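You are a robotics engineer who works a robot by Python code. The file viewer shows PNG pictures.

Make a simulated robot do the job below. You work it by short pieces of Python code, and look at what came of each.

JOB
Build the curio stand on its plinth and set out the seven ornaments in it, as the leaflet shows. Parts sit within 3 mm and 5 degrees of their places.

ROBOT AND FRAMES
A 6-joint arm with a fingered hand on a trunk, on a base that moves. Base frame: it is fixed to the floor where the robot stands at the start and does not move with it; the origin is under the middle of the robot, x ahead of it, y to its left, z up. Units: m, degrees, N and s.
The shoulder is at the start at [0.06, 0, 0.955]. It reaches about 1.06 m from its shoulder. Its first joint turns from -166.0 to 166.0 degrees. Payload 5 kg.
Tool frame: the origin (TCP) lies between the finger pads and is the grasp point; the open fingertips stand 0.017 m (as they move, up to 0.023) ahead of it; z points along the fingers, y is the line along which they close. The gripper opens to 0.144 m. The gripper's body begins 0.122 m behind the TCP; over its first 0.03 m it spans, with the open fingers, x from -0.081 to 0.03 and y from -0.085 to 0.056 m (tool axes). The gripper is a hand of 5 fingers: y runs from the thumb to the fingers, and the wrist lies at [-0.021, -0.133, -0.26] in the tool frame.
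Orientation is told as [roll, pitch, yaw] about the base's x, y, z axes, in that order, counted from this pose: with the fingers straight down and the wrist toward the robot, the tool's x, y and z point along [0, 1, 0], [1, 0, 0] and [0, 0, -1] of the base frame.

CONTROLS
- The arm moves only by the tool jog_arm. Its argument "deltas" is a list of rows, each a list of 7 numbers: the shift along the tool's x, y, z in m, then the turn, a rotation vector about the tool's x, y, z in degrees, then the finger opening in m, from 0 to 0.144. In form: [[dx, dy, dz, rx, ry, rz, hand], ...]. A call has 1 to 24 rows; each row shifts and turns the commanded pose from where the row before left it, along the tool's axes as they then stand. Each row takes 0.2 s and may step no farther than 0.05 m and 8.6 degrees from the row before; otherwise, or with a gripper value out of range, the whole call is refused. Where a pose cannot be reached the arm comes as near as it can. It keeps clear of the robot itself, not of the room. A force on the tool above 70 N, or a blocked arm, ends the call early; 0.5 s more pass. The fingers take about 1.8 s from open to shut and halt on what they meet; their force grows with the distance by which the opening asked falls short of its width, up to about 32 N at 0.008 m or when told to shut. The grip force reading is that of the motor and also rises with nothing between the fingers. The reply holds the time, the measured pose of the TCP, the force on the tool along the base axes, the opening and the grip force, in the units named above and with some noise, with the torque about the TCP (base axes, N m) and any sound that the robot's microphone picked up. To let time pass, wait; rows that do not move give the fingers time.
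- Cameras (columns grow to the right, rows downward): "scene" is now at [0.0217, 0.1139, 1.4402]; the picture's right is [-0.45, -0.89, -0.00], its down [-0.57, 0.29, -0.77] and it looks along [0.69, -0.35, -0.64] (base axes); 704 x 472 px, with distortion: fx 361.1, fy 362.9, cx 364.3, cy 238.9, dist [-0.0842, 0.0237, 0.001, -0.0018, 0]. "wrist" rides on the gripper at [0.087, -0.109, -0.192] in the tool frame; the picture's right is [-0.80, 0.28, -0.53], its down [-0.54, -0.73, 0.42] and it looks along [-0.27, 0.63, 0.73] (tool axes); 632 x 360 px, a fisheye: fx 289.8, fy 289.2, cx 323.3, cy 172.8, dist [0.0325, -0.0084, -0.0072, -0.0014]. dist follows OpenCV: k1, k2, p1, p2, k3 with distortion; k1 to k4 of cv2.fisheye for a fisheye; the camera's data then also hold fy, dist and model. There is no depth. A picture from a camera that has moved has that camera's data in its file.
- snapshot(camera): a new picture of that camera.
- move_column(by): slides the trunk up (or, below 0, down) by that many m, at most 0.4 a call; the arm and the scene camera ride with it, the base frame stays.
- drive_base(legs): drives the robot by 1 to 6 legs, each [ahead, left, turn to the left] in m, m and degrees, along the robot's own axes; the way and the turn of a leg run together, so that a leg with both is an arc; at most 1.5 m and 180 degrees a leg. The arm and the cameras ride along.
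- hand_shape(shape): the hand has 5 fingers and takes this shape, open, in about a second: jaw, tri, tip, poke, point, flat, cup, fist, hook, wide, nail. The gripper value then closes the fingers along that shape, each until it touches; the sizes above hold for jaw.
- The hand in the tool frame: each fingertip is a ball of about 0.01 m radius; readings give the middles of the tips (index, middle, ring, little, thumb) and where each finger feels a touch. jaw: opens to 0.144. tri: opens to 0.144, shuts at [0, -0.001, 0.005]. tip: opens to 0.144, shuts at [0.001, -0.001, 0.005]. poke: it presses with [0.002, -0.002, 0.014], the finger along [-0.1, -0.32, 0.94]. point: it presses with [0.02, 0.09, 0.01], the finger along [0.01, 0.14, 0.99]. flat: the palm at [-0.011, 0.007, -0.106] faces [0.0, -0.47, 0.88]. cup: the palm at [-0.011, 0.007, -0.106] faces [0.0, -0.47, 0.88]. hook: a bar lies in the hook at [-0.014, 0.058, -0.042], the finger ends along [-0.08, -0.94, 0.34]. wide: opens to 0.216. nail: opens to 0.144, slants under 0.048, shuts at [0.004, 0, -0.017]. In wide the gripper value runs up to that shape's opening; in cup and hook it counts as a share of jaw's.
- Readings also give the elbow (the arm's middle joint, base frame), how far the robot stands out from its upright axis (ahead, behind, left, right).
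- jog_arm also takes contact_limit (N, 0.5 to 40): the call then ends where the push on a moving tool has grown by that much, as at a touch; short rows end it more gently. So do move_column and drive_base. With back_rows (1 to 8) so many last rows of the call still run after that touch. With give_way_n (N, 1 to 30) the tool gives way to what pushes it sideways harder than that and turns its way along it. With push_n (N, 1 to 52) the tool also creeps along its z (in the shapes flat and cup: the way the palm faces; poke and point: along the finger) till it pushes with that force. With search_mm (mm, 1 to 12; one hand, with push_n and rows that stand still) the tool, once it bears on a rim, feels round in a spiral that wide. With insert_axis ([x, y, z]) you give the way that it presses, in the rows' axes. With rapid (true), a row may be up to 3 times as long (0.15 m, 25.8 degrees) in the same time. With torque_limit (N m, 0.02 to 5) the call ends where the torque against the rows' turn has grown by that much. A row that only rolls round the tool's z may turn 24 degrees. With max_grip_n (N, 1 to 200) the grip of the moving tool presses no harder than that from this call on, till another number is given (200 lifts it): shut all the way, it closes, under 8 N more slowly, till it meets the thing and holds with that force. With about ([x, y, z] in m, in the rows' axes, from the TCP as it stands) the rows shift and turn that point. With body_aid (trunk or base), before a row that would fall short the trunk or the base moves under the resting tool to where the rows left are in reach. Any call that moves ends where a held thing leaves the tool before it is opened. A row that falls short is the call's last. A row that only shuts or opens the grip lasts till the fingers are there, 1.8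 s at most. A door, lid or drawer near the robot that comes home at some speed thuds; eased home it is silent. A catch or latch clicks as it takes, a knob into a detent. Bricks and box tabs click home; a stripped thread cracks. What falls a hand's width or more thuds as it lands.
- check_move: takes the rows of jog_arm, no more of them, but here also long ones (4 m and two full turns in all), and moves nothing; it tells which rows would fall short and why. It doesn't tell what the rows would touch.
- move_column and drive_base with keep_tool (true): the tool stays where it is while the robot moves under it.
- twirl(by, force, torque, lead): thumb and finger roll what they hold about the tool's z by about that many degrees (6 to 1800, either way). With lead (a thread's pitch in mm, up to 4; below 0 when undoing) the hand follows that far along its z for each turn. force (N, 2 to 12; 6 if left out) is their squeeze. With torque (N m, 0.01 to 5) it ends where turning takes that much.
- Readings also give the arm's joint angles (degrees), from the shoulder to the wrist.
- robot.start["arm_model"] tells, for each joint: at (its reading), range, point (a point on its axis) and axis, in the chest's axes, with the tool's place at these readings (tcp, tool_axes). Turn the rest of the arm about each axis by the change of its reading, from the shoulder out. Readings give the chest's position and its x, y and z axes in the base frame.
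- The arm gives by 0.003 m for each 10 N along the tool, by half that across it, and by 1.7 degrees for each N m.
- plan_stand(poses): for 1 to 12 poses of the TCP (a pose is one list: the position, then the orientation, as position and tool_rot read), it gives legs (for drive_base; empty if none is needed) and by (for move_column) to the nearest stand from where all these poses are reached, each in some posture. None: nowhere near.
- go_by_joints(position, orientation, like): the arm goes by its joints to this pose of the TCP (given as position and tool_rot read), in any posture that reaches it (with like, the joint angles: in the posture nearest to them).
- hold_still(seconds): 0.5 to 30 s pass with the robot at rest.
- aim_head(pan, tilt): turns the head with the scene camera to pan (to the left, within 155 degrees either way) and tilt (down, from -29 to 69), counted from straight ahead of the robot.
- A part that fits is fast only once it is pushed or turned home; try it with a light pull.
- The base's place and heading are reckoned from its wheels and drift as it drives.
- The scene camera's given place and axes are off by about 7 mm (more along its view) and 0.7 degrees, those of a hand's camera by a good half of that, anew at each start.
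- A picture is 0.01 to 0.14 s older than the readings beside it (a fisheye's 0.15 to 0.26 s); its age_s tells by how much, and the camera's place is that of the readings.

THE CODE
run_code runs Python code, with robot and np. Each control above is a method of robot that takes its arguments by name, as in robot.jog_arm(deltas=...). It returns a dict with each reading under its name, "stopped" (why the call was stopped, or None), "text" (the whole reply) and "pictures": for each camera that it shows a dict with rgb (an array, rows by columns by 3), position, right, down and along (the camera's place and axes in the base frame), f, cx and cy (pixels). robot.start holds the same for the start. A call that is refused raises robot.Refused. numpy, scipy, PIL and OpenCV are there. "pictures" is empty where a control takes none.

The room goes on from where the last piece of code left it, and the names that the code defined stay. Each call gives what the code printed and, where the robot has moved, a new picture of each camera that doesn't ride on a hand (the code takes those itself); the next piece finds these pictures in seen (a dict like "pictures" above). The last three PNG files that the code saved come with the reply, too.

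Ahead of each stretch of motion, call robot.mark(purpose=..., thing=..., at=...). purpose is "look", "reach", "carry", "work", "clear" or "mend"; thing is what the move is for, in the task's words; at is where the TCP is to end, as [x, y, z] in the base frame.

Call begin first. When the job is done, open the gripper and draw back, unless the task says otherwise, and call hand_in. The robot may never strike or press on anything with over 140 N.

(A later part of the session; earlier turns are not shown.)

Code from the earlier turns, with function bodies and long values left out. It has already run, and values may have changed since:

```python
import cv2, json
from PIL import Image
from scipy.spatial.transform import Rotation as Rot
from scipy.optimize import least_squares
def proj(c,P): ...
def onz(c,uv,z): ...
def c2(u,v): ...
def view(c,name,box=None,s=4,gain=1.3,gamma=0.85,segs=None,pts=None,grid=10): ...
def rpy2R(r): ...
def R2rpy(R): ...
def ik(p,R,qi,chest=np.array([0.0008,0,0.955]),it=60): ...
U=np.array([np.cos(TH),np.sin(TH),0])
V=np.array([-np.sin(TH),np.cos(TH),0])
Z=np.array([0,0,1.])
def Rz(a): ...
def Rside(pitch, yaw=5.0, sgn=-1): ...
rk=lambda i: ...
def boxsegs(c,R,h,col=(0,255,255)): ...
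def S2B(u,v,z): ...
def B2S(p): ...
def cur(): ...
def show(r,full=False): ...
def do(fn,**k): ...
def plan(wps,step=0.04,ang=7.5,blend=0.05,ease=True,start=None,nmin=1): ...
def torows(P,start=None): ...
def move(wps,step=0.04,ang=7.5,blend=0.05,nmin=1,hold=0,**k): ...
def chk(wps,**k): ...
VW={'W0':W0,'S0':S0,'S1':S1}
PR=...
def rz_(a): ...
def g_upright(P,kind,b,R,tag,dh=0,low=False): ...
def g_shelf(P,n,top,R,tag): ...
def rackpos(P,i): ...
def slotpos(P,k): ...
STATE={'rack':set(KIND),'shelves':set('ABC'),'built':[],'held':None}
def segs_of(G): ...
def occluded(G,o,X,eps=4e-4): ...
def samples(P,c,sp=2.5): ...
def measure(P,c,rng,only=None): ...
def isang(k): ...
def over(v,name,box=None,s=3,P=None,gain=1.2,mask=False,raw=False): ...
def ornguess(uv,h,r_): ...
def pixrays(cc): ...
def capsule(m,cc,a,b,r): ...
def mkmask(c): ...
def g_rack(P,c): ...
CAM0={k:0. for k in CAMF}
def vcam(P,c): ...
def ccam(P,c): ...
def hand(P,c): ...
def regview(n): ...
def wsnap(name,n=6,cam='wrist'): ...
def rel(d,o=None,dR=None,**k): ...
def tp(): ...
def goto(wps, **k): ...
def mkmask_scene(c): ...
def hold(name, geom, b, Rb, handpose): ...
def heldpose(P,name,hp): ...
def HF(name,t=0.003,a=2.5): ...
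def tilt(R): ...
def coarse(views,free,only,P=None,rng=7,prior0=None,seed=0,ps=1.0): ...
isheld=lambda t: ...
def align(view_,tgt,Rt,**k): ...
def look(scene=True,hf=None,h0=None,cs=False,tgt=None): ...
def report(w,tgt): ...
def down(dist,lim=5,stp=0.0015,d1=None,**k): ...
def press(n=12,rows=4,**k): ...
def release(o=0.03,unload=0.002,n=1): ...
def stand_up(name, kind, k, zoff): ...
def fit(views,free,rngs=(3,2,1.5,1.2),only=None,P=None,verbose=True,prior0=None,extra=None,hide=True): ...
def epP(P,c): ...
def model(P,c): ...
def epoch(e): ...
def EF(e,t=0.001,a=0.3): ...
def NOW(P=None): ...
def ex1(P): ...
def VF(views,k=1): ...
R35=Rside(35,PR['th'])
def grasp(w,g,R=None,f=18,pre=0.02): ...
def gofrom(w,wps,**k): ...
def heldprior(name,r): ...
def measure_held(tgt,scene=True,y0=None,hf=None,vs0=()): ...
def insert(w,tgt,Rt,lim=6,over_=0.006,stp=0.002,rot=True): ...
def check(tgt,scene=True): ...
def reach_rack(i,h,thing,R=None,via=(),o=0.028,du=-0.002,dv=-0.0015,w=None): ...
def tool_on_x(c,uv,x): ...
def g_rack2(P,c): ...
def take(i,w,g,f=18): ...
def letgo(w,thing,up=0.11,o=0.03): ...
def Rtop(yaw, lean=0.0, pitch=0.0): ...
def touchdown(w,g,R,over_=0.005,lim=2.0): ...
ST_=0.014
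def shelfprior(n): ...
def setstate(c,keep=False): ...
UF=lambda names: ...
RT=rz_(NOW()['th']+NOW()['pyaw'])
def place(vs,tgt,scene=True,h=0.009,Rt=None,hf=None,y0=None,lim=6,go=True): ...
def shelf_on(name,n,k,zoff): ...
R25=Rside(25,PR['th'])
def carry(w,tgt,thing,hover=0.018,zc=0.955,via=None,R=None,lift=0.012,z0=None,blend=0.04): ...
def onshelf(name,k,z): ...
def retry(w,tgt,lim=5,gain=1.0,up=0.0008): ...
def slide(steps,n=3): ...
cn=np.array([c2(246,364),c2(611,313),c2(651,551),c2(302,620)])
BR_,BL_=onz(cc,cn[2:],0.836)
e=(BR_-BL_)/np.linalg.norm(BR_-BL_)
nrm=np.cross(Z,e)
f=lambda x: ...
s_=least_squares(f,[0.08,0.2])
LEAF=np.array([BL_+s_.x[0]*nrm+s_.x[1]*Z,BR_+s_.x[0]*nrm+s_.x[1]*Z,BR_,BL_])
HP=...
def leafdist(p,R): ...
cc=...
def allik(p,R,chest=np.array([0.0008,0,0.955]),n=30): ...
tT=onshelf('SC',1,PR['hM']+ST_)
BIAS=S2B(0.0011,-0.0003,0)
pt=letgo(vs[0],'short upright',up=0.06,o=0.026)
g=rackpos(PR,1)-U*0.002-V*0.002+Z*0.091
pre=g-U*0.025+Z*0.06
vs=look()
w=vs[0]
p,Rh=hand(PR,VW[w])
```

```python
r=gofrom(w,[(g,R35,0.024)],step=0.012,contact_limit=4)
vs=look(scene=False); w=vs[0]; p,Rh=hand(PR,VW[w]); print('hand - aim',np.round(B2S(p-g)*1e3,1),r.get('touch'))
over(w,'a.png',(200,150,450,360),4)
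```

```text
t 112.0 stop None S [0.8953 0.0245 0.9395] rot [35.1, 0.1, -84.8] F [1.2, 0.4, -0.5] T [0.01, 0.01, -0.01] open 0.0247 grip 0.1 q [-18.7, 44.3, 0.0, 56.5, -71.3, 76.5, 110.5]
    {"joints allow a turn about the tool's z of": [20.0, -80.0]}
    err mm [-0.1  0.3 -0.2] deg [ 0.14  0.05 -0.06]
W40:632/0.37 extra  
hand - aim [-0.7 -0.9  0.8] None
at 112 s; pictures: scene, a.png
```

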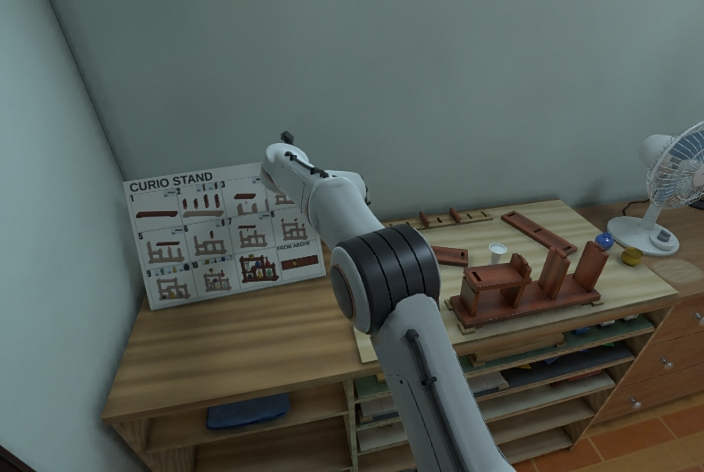

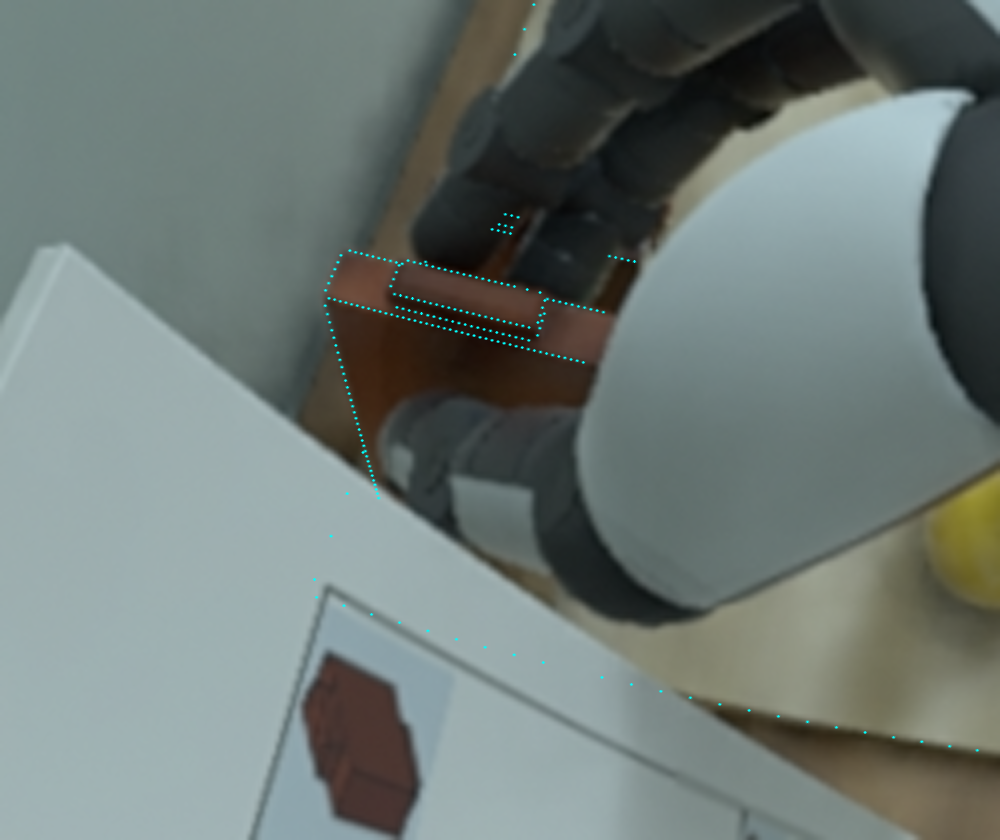

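```python
w,r=take(1,w,g+V*0.0003)
tT=onshelf('SC',1,PR['hM']+ST_)+BIAS
assert r['gripper_force']>10 and 0.003<r['opening']<0.012
r=carry(w,tT+U*0.001,'tall upright',zc=0.995,z0=0.955,hover=0.017,R=R35,blend=0.03)
vs=measure_held(tT)
```

```text
t 113.6 stop None S [0.8952 0.0264 0.9391] rot [35.1, 0.1, -84.8] F [-0.2, -0.7, 0.8] T [-0.02, -0.02, -0.03] open 0.0097 grip 18.0 q [-18.7, 44.5, 0.0, 56.3, -71.4, 76.6, 110.5]
    {'mean force': [0.13, -0.04, 0.21], 'touch': [[0.0111, 0.0053, 0.0052], [-0.0131, 0.005, 0.0058], None, None, [0.0007, -0.0077, 0.0029]], "joints allow a turn about the tool's z of": [20.0, -80.0]}
   tips [[0.012, 0.0122, 0.0049], [-0.0132, 0.0119, 0.0048], [-0.036, -0.0093, -0.0841], [-0.0513, -0.0113, -0.0928], [-0.0003, -0.0146, 0.0033]]
W41:544/0.36 extra  
in hand [ 0.0023  0.0013 -0.0899]
t 118.1 stop None S [ 0.5307 -0.1897  1.0541] rot [35.5, -0.3, -84.6] F [0.8, 0.2, -1.1] T [-0.01, 0.02, -0.02] open 0.0089 grip 18.0 q [4.6, -23.3, 0.0, 124.6, -59.1, 55.2, 99.3]
    {'touch': [[0.0118, 0.0054, 0.006], [-0.0132, 0.0051, 0.0047], None, None, [0.0, -0.0075, 0.0043]], "joints allow a turn about the tool's z of": [170.0, -30.0]}
W42:668/0.23 extra  
coarse n 153 score 151.5 (was 123.9) h1x -0.4, h1y 0.6, h1z -0.4, h1u_a 0.50, h1v_a 0.57, h1z_a -0.25
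coarse n 155 score 155.3 (was 154.2) h1x -0.5, h1y 0.7, h1z -0.2, h1u_a 0.70, h1v_a 0.55, h1z_a -0.29
W42:744/0.23 S42:401/0.22 extra  h1x -0.6±0.2, h1y 0.6±0.3, h1z -0.3±0.6, h1u_a 0.65±0.14, h1v_a 0.49±0.23, h1z_a -0.23±0.43
y0 4.145487464326885e-05
part - target mm [-0.7  1.5 16.2] tilt [0.34 0.06 0.06]
at 118 s; pictures: scene, a.png, b.png
```

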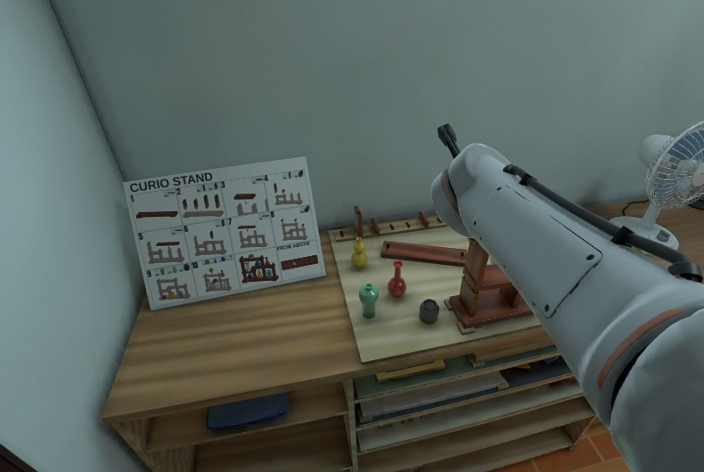

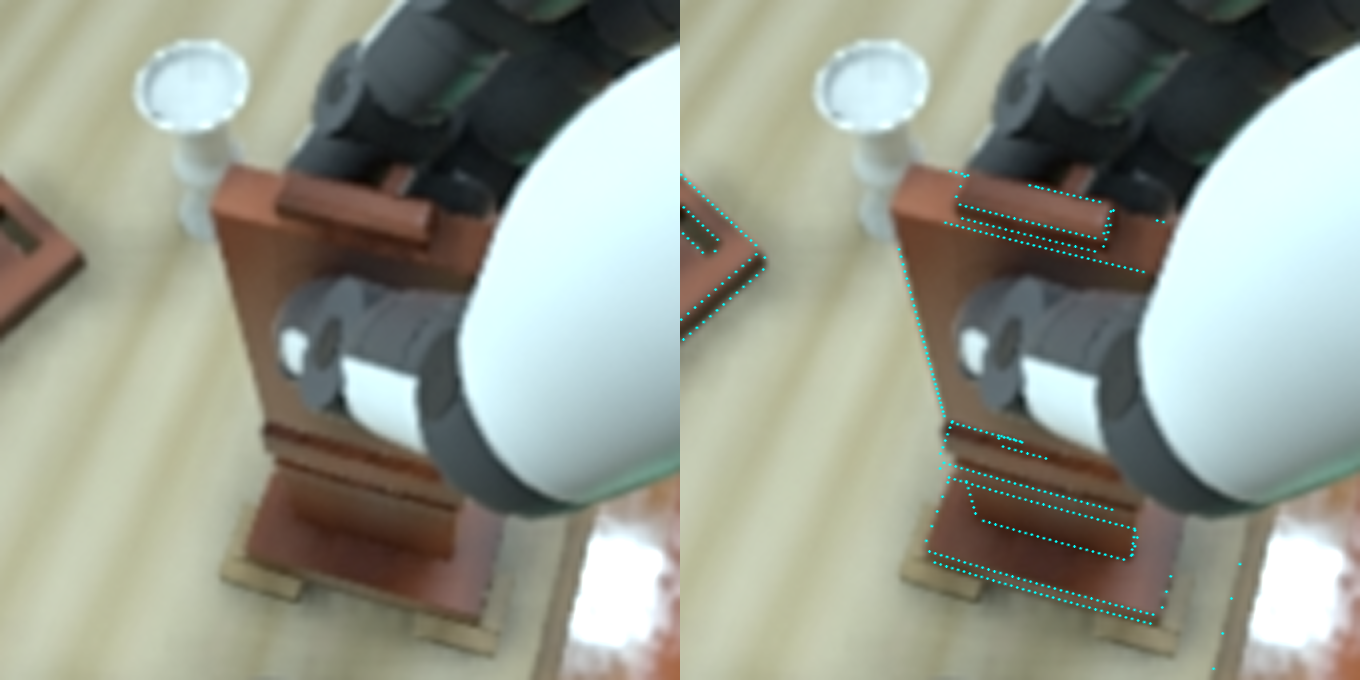

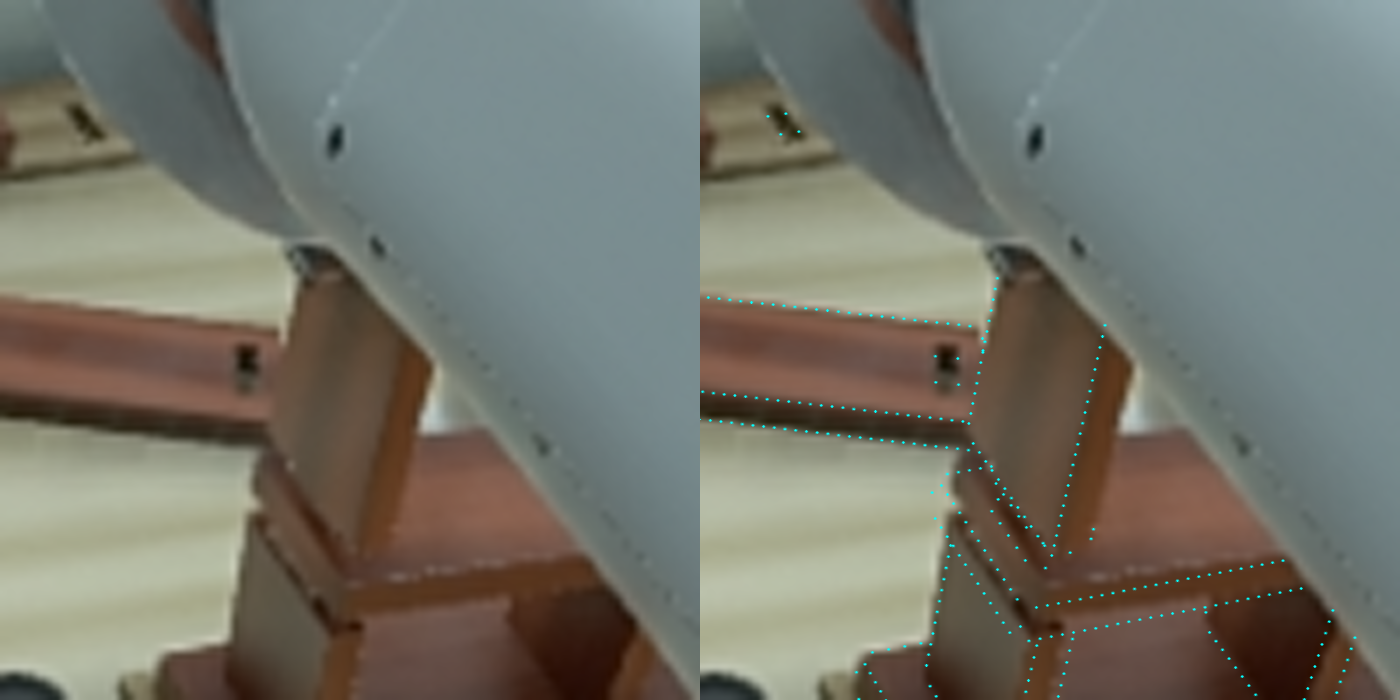

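```python
ims=[]
for v in ('S36','S38','S39','S42'):
    c=VW[v]; im=cv2.resize(c['rgb'][245:330,445:545],None,fx=7,fy=7,interpolation=cv2.INTER_CUBIC); ims.append(np.uint8(np.clip(im*1.5,0,255)))
Image.fromarray(np.concatenate([np.concatenate(ims[:2],1),np.concatenate(ims[2:],1)],0)).save('a.png')
view(VW['W42'],'b.png',(275,255,365,335),14,gain=1.3,grid=0)
view(VW['S42'],'c.png',(445,265,505,325),18,gain=1.6,grid=0)
```

```text
at 118 s; pictures: a.png, b.png, c.png
```

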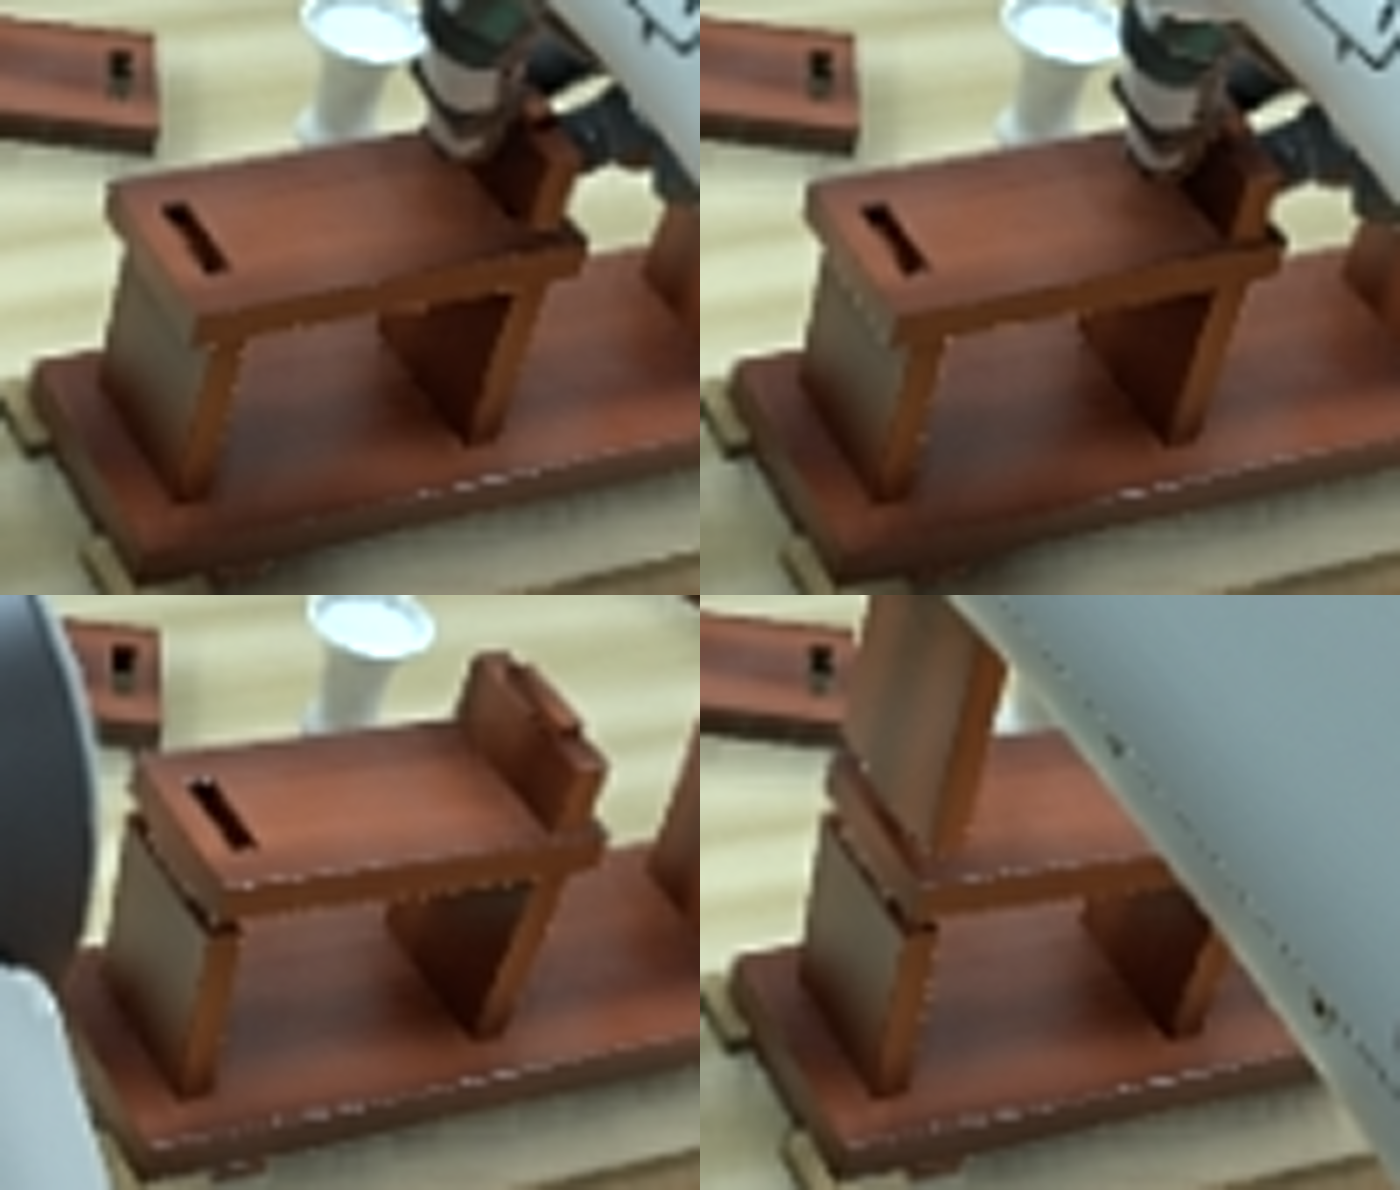

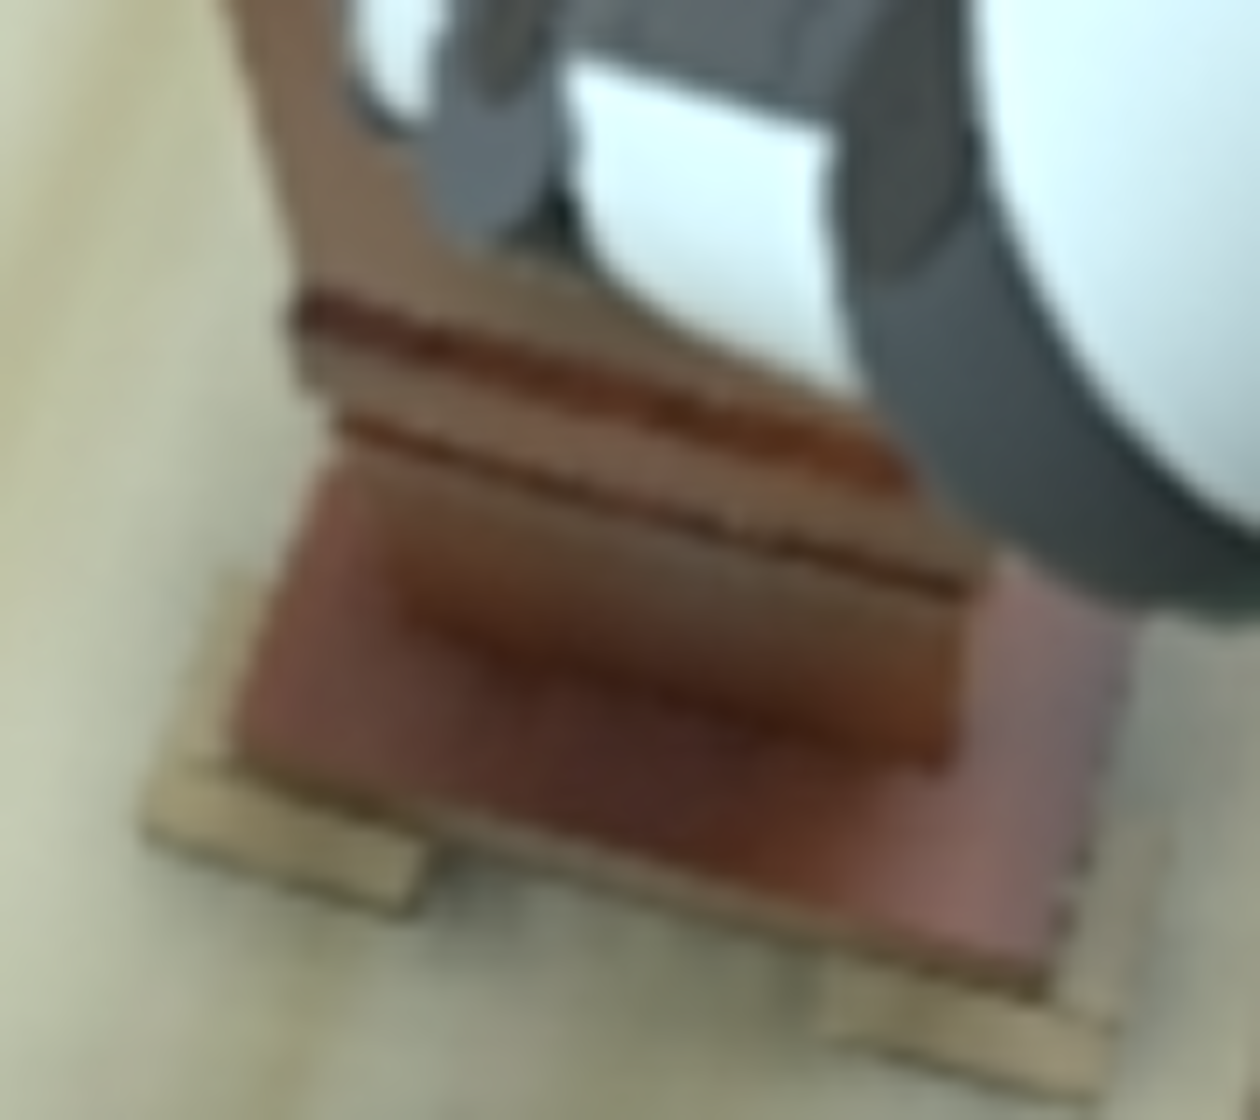

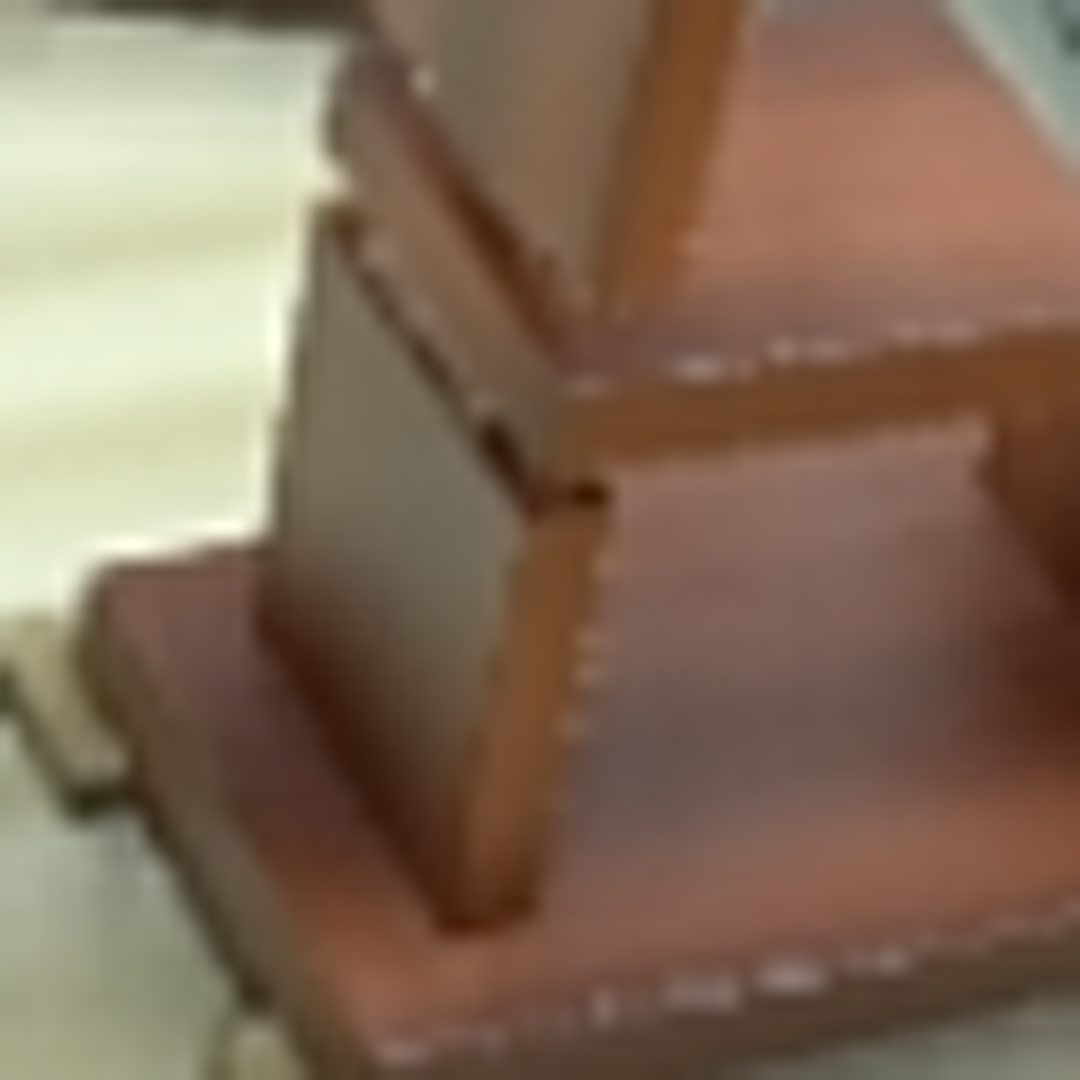

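```python
def setp(**k): PR.update(k)
setp(SCy=-0.0045,SCdz=0.0035,SCu_a=3.4,U2u_a=3.4,U2dz=0.0003,USu_a=3.4,USy=-0.005,USdz=0.0005)
mf={'SCx':.001,'SCy':.002,'SCdz':.002,'SCu_a':1.5,'SCz_a':1.,'SCv_a':.5,'U2u_a':2.,'U2y':.0005,'USy':.002,'USu_a':2.,'USdz':.001,'USx':.001,'U1u_a':1.,'U1y':.0005}
for v in ('S39','S42','W42'): setstate(VW[v],keep=True)
coarse(['S39','S42','W42'],{k:mf[k] for k in mf if k[:2]=='SC'},lambda t:t.startswith('SC'),ps=2)
coarse(['S39'],{k:mf[k] for k in mf if k[:2] in('U2','US')},lambda t:t[:2] in('U2','US'),ps=2)
n='h1'; hf={n+'x':.001,n+'y':.001,n+'z':.0007,n+'u_a':2.,n+'v_a':1.2,n+'z_a':0.8}; h0={k:0. for k in hf}
fit(['S39','S42','W42'],{**mf,**hf,**VF(['W42'])},rngs=(1.5,1.2,1,1),prior0={**CAM0,**h0})
def shelfpose(name,k,z,P=None):
    P=NOW(P); R=rz_(P['th']+P['pyaw']); return slotpos(P,k)+R@np.array([P[name+'x'],P[name+'y'],z+P[name+'dz']]),R@Rot.from_rotvec(np.radians([P[name+'u_a'],P[name+'v_a'],P[name+'z_a']])).as_matrix()
b,Rs=shelfpose('SC',1.5,0.084); sl=b+Rs[:,1]*0.05; t1n=slotpos(NOW(),1)+Z*0.084
print('left slot top - nominal',B2S(sl-t1n)*1e3,'slot bottom',B2S(sl-Rs[:,2]*0.014-t1n+Z*0.014)*1e3); report('W42',sl)
over('S39','a.png',(445,245,545,330),7,raw=True); over('W42','b.png',(270,240,380,340),6,raw=True); over('S42','c.png',(445,245,545,330),7,raw=True)
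```

```text
coarse n 196 score 222.0 (was 204.7) SCx -0.6, SCy -5.1, SCdz 3.4, SCu_a 4.00, SCz_a -0.09, SCv_a -0.03
coarse n 80 score 90.4 (was 86.8) U2u_a 3.96, U2y -0.3, USy -5.7, USu_a 3.80, USdz 0.7, USx 0.0
S39:695/0.19 S42:439/0.20 W42:778/0.23 extra  SCx -0.5±0.5, SCy -5.2±0.3, SCdz 3.4±0.5, SCu_a 4.16±0.37, SCz_a 0.04±0.39, SCv_a 0.02±0.39, U2u_a 3.86±0.70, U2y -0.5±0.3, USy -5.3±0.8, USu_a 3.29±1.31, USdz 0.5±0.7, USx -0.1±0.7, U1u_a -0.93±0.32, U1y 0.2±0.3, h1x -0.5±0.2, h1y 0.6±0.3, h1z -0.3±0.6, h1u_a 0.66±0.13, h1v_a 0.55±0.25, h1z_a -0.28±0.43
left slot top - nominal [-0.4735 -5.3411  7.0007] slot bottom [-0.4808 -4.3253  7.0376]
part - target mm [0.6 6.7 9.4] tilt [0.35 0.12 0.01]
at 118 s; pictures: a.png, b.png, c.png
```

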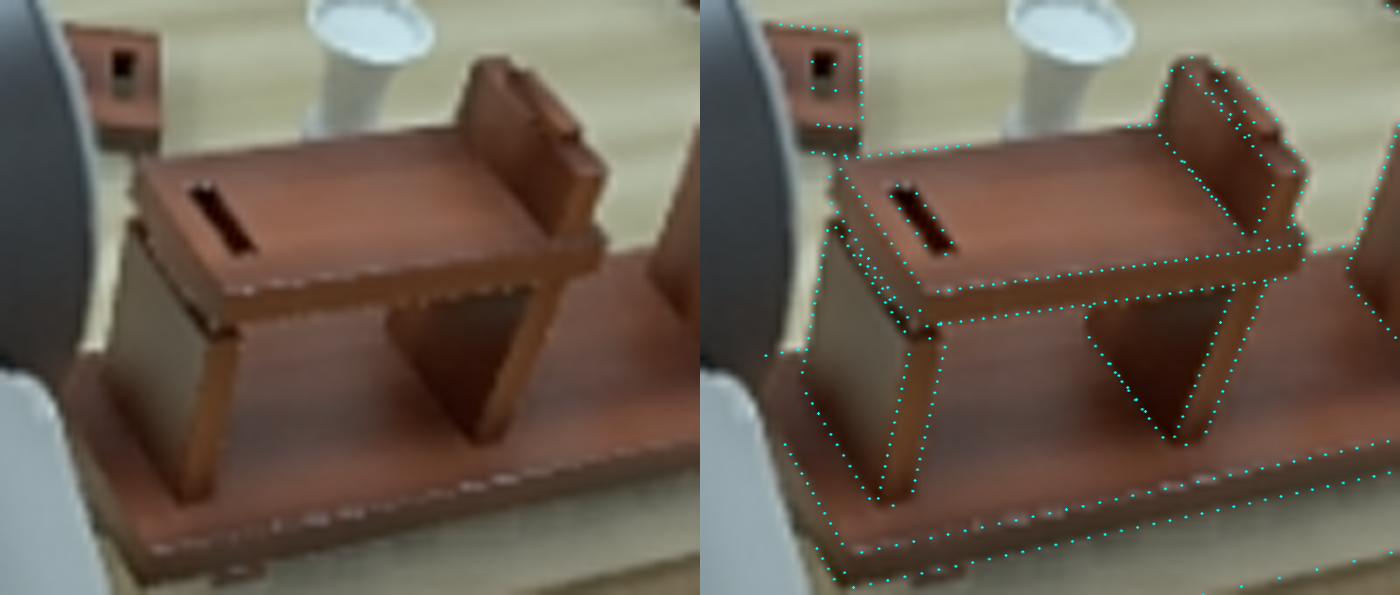

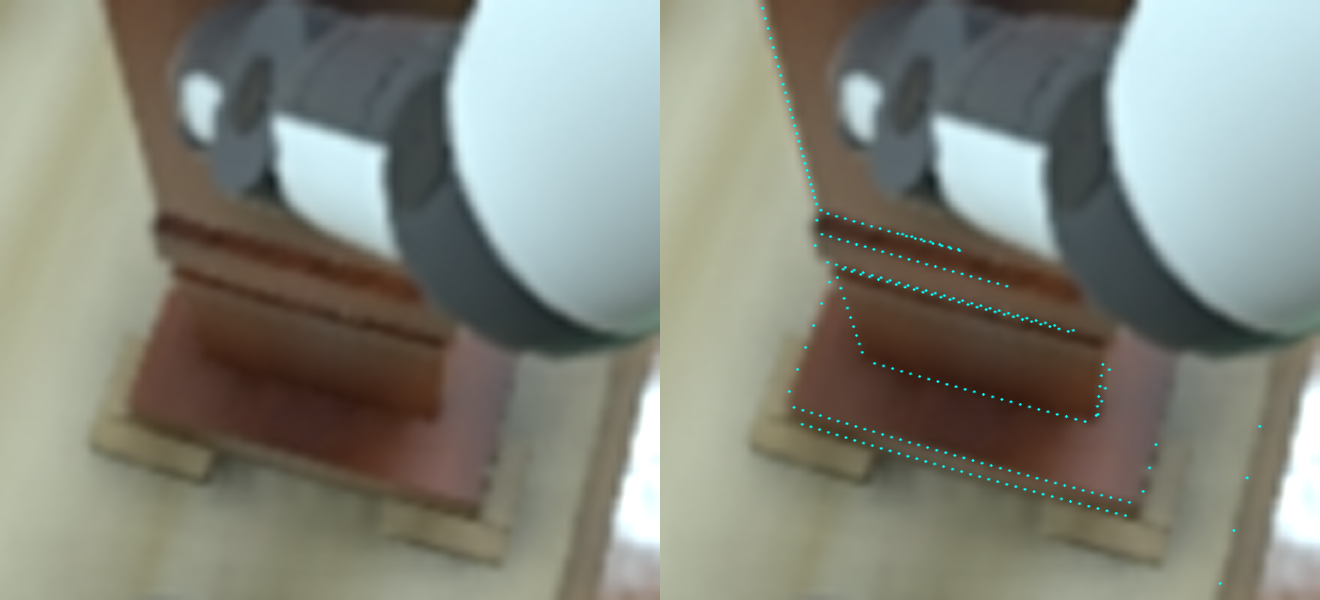

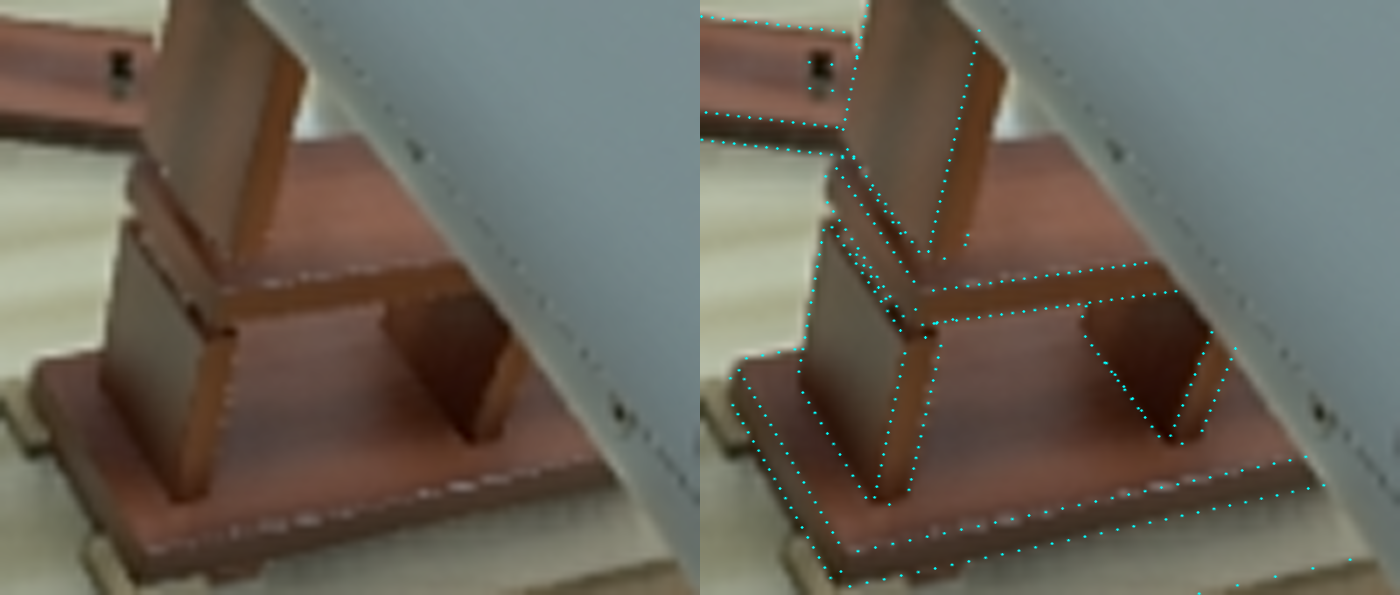

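```python
robot.mark(purpose='mend',thing='short shelf',at=list(sl+Z*0.09))
tg=sl+BIAS+V*0.0002
r=align('W42',tg+Z*0.0085,RT,step=0.004)
vs=measure_held(tg,vs0=['W42','S42'])
```

```text
t 118.9 stop None S [ 0.5301 -0.1954  1.053 ] rot [35.5, -0.2, -84.5] F [0.2, 0.5, -0.2] T [-0.01, 0.03, 0.01] open 0.0089 grip 18.4 q [5.7, -23.0, 0.0, 124.4, -58.3, 54.2, 98.5]
    {'touch': [[0.0116, 0.0055, 0.0049], [-0.0132, 0.0044, 0.0053], None, None, [-0.0003, -0.0069, 0.0031]], "joints allow a turn about the tool's z of": [170.0, -40.0]}
    err mm [-0.9  0.4 -0.2] deg [0.45 0.13 0.12]
W43:696/0.21 extra  
W42:776/0.23 S42:439/0.20 W43:771/0.21 S43:459/0.22 extra  h1x -0.5±0.2, h1y 0.5±0.3, h1z -0.4±0.5, h1u_a 0.63±0.10, h1v_a 0.59±0.18, h1z_a -0.29±0.35
y0 -0.00010854512535673068
part - target mm [0.6 2.6 8.8] tilt [0.39 0.19 0.04]
at 119 s; pictures: scene, a.png, b.png
```

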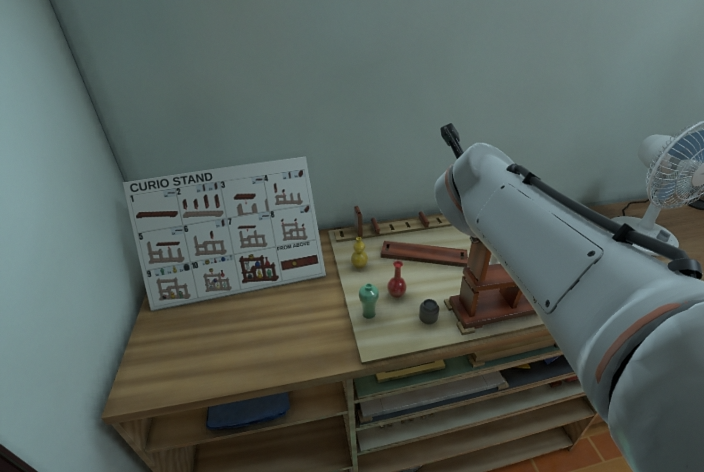

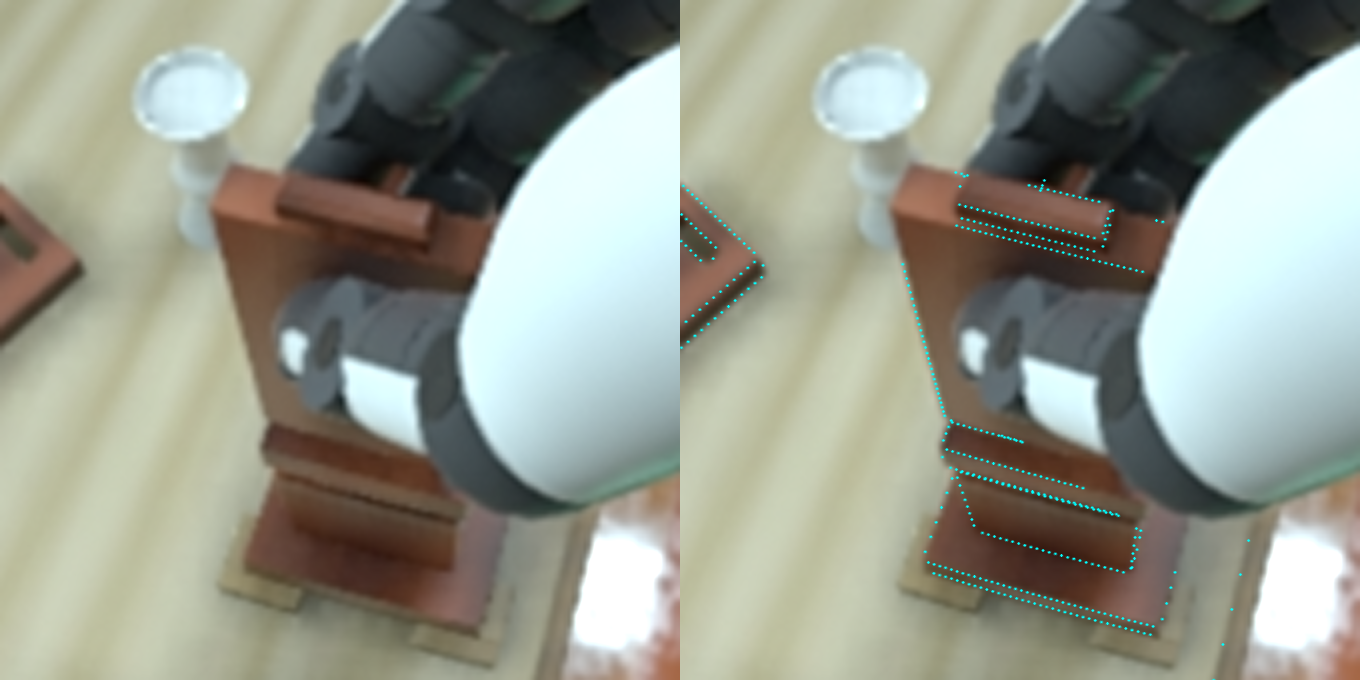

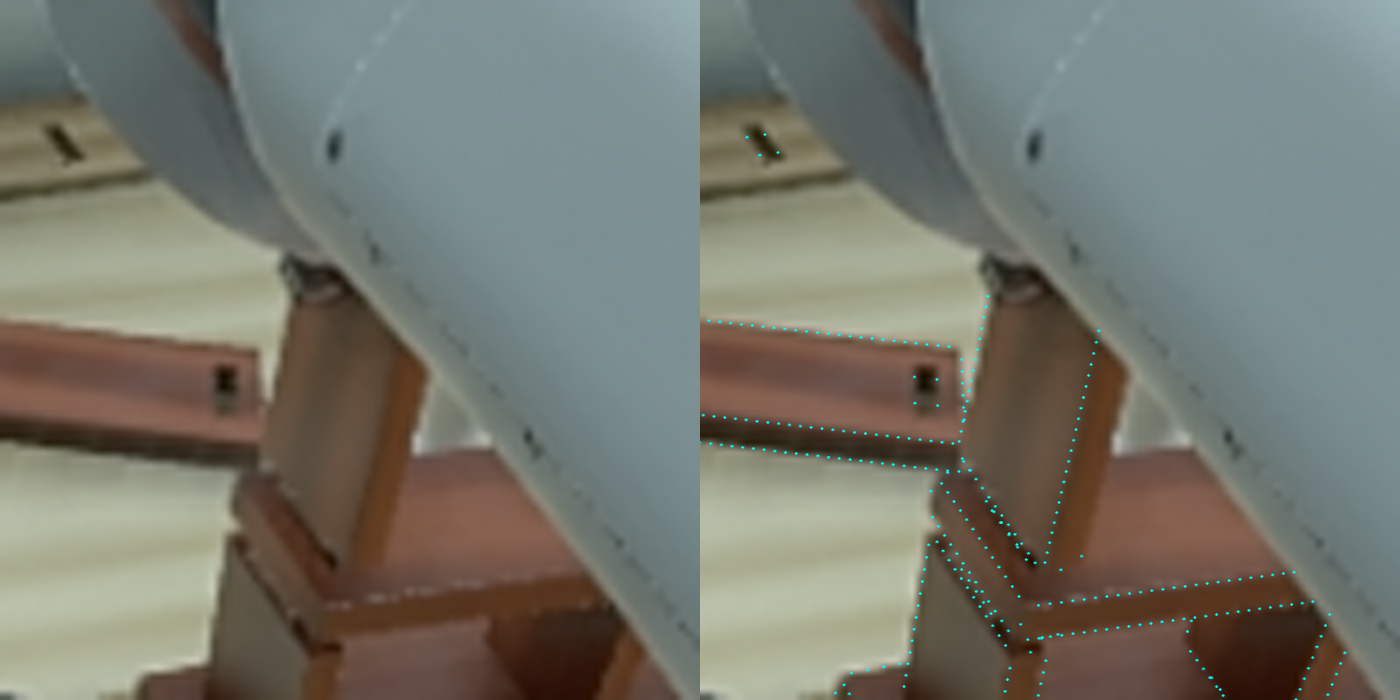

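```python
p,R=cur(); d=S2B(-0.0005,-0.0025,0)
P_=[(p+d,R,0.)]+[(p+d-Z*z,R,0.) for z in (0.002,0.0035,0.005,0.0063,0.0072)]
r=do(robot.jog_arm,deltas=torows(P_),contact_limit=2.5); vs=check(tg)
```

```text
t 120.4 stop None S [ 0.5307 -0.1981  1.0457] rot [35.4, -0.7, -84.5] F [0.8, -0.1, -1.5] T [0.03, 0.02, 0.02] open 0.0089 grip 18.0 q [6.0, -22.8, 0.0, 125.5, -59.3, 53.0, 99.9]
    {'touch': [[0.0118, 0.0049, 0.0043], [-0.0133, 0.0055, 0.0049], None, None, [-0.0001, -0.0065, 0.0046]], "joints allow a turn about the tool's z of": [170.0, -40.0]}
W44:685/0.25 extra  
part - target mm [-0.5 -3.1  2. ] tilt [-0.19  0.25 -0.02]
at 120 s; pictures: scene, a.png, b.png
```

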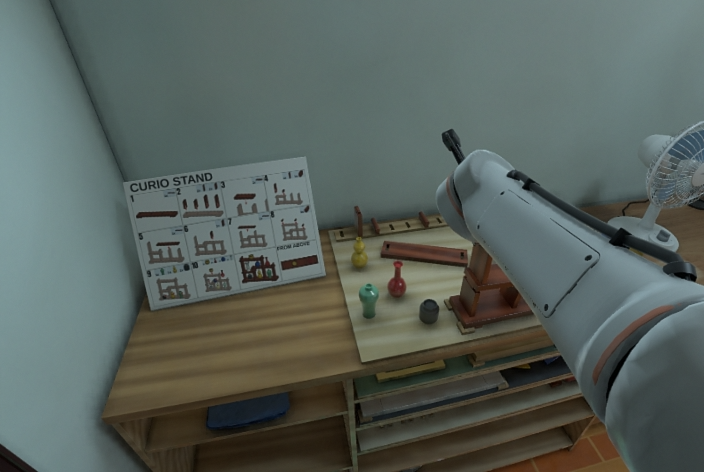

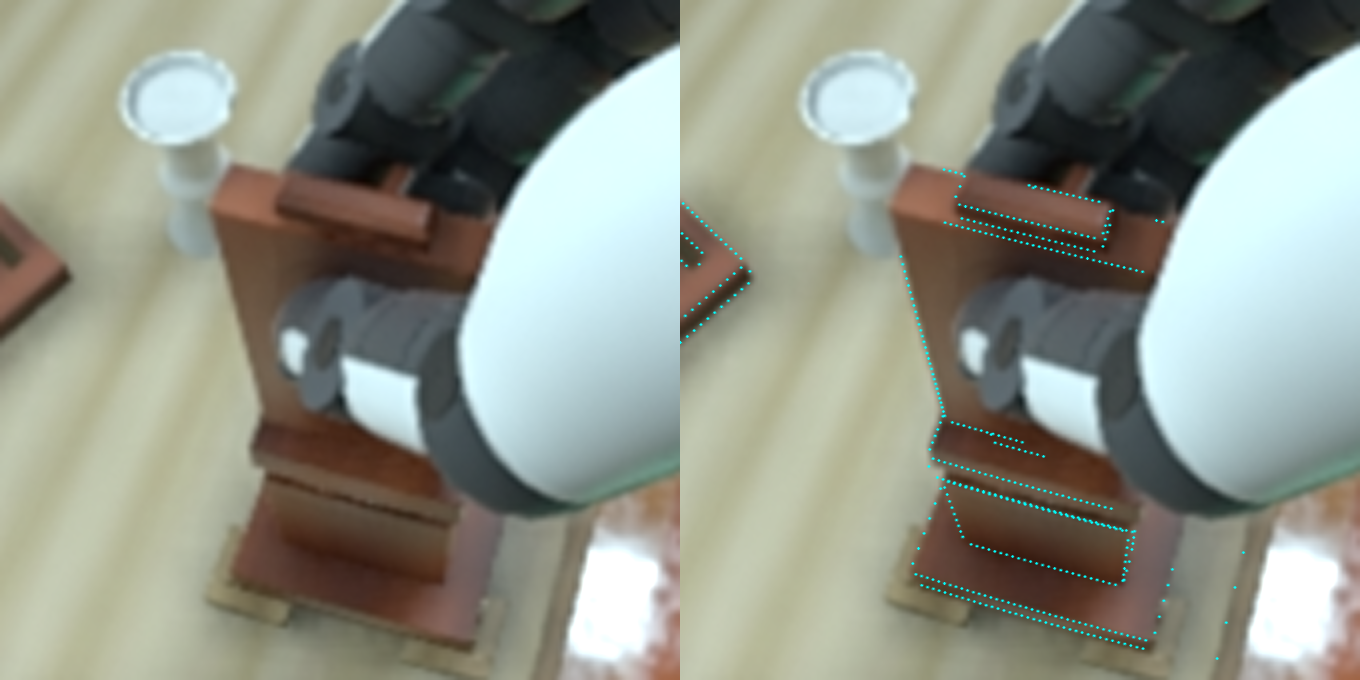

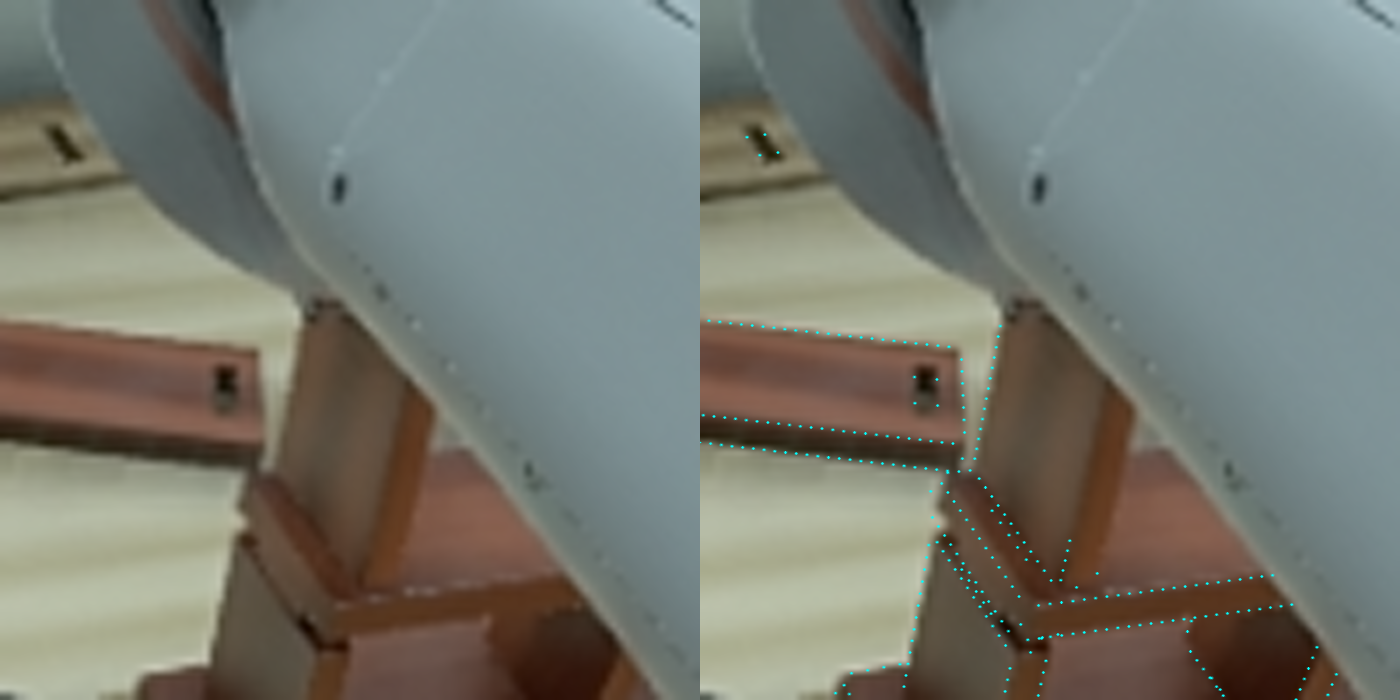

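```python
robot.mark(purpose='mend',thing='short shelf',at=list(t1n+Z*0.098))
p,R=cur(); us=[0.9,1.8,0,-1.8,0,1.8,0,-1.8,0,1.8,0,-1.8,0,1.8,0,-1.5,0,0]; vs_=np.minimum(np.arange(1,19)*0.65,7.5)
P_=[(p+S2B(u*1e-3+0.0003,v*1e-3,-0.0003),R,0.) for u,v in zip(us,vs_)]
r=do(robot.jog_arm,deltas=torows(P_),contact_limit=4); vs=check(t1n+BIAS)
view(VW[vs[1]],'c.png',(445,265,505,325),15,gain=1.6,grid=0)
```

```text
t 124.2 stop None S [ 0.5306 -0.1913  1.0467] rot [35.4, -0.7, -84.5] F [0.5, -0.3, -1.3] T [-0.04, 0.0, -0.01] open 0.0081 grip 17.8 q [4.6, -23.1, 0.0, 125.7, -60.2, 54.2, 100.9]
    {'touch': [[0.011, 0.0051, 0.0049], [-0.0129, 0.0049, 0.0048], None, None, [0.0001, -0.007, 0.0043]], "joints allow a turn about the tool's z of": [170.0, -40.0]}
W45:679/0.21 extra  
part - target mm [-1.3 -1.   8.4] tilt [-0.16  0.25  0.03]
at 124 s; pictures: scene, a.png, b.png, c.png
```

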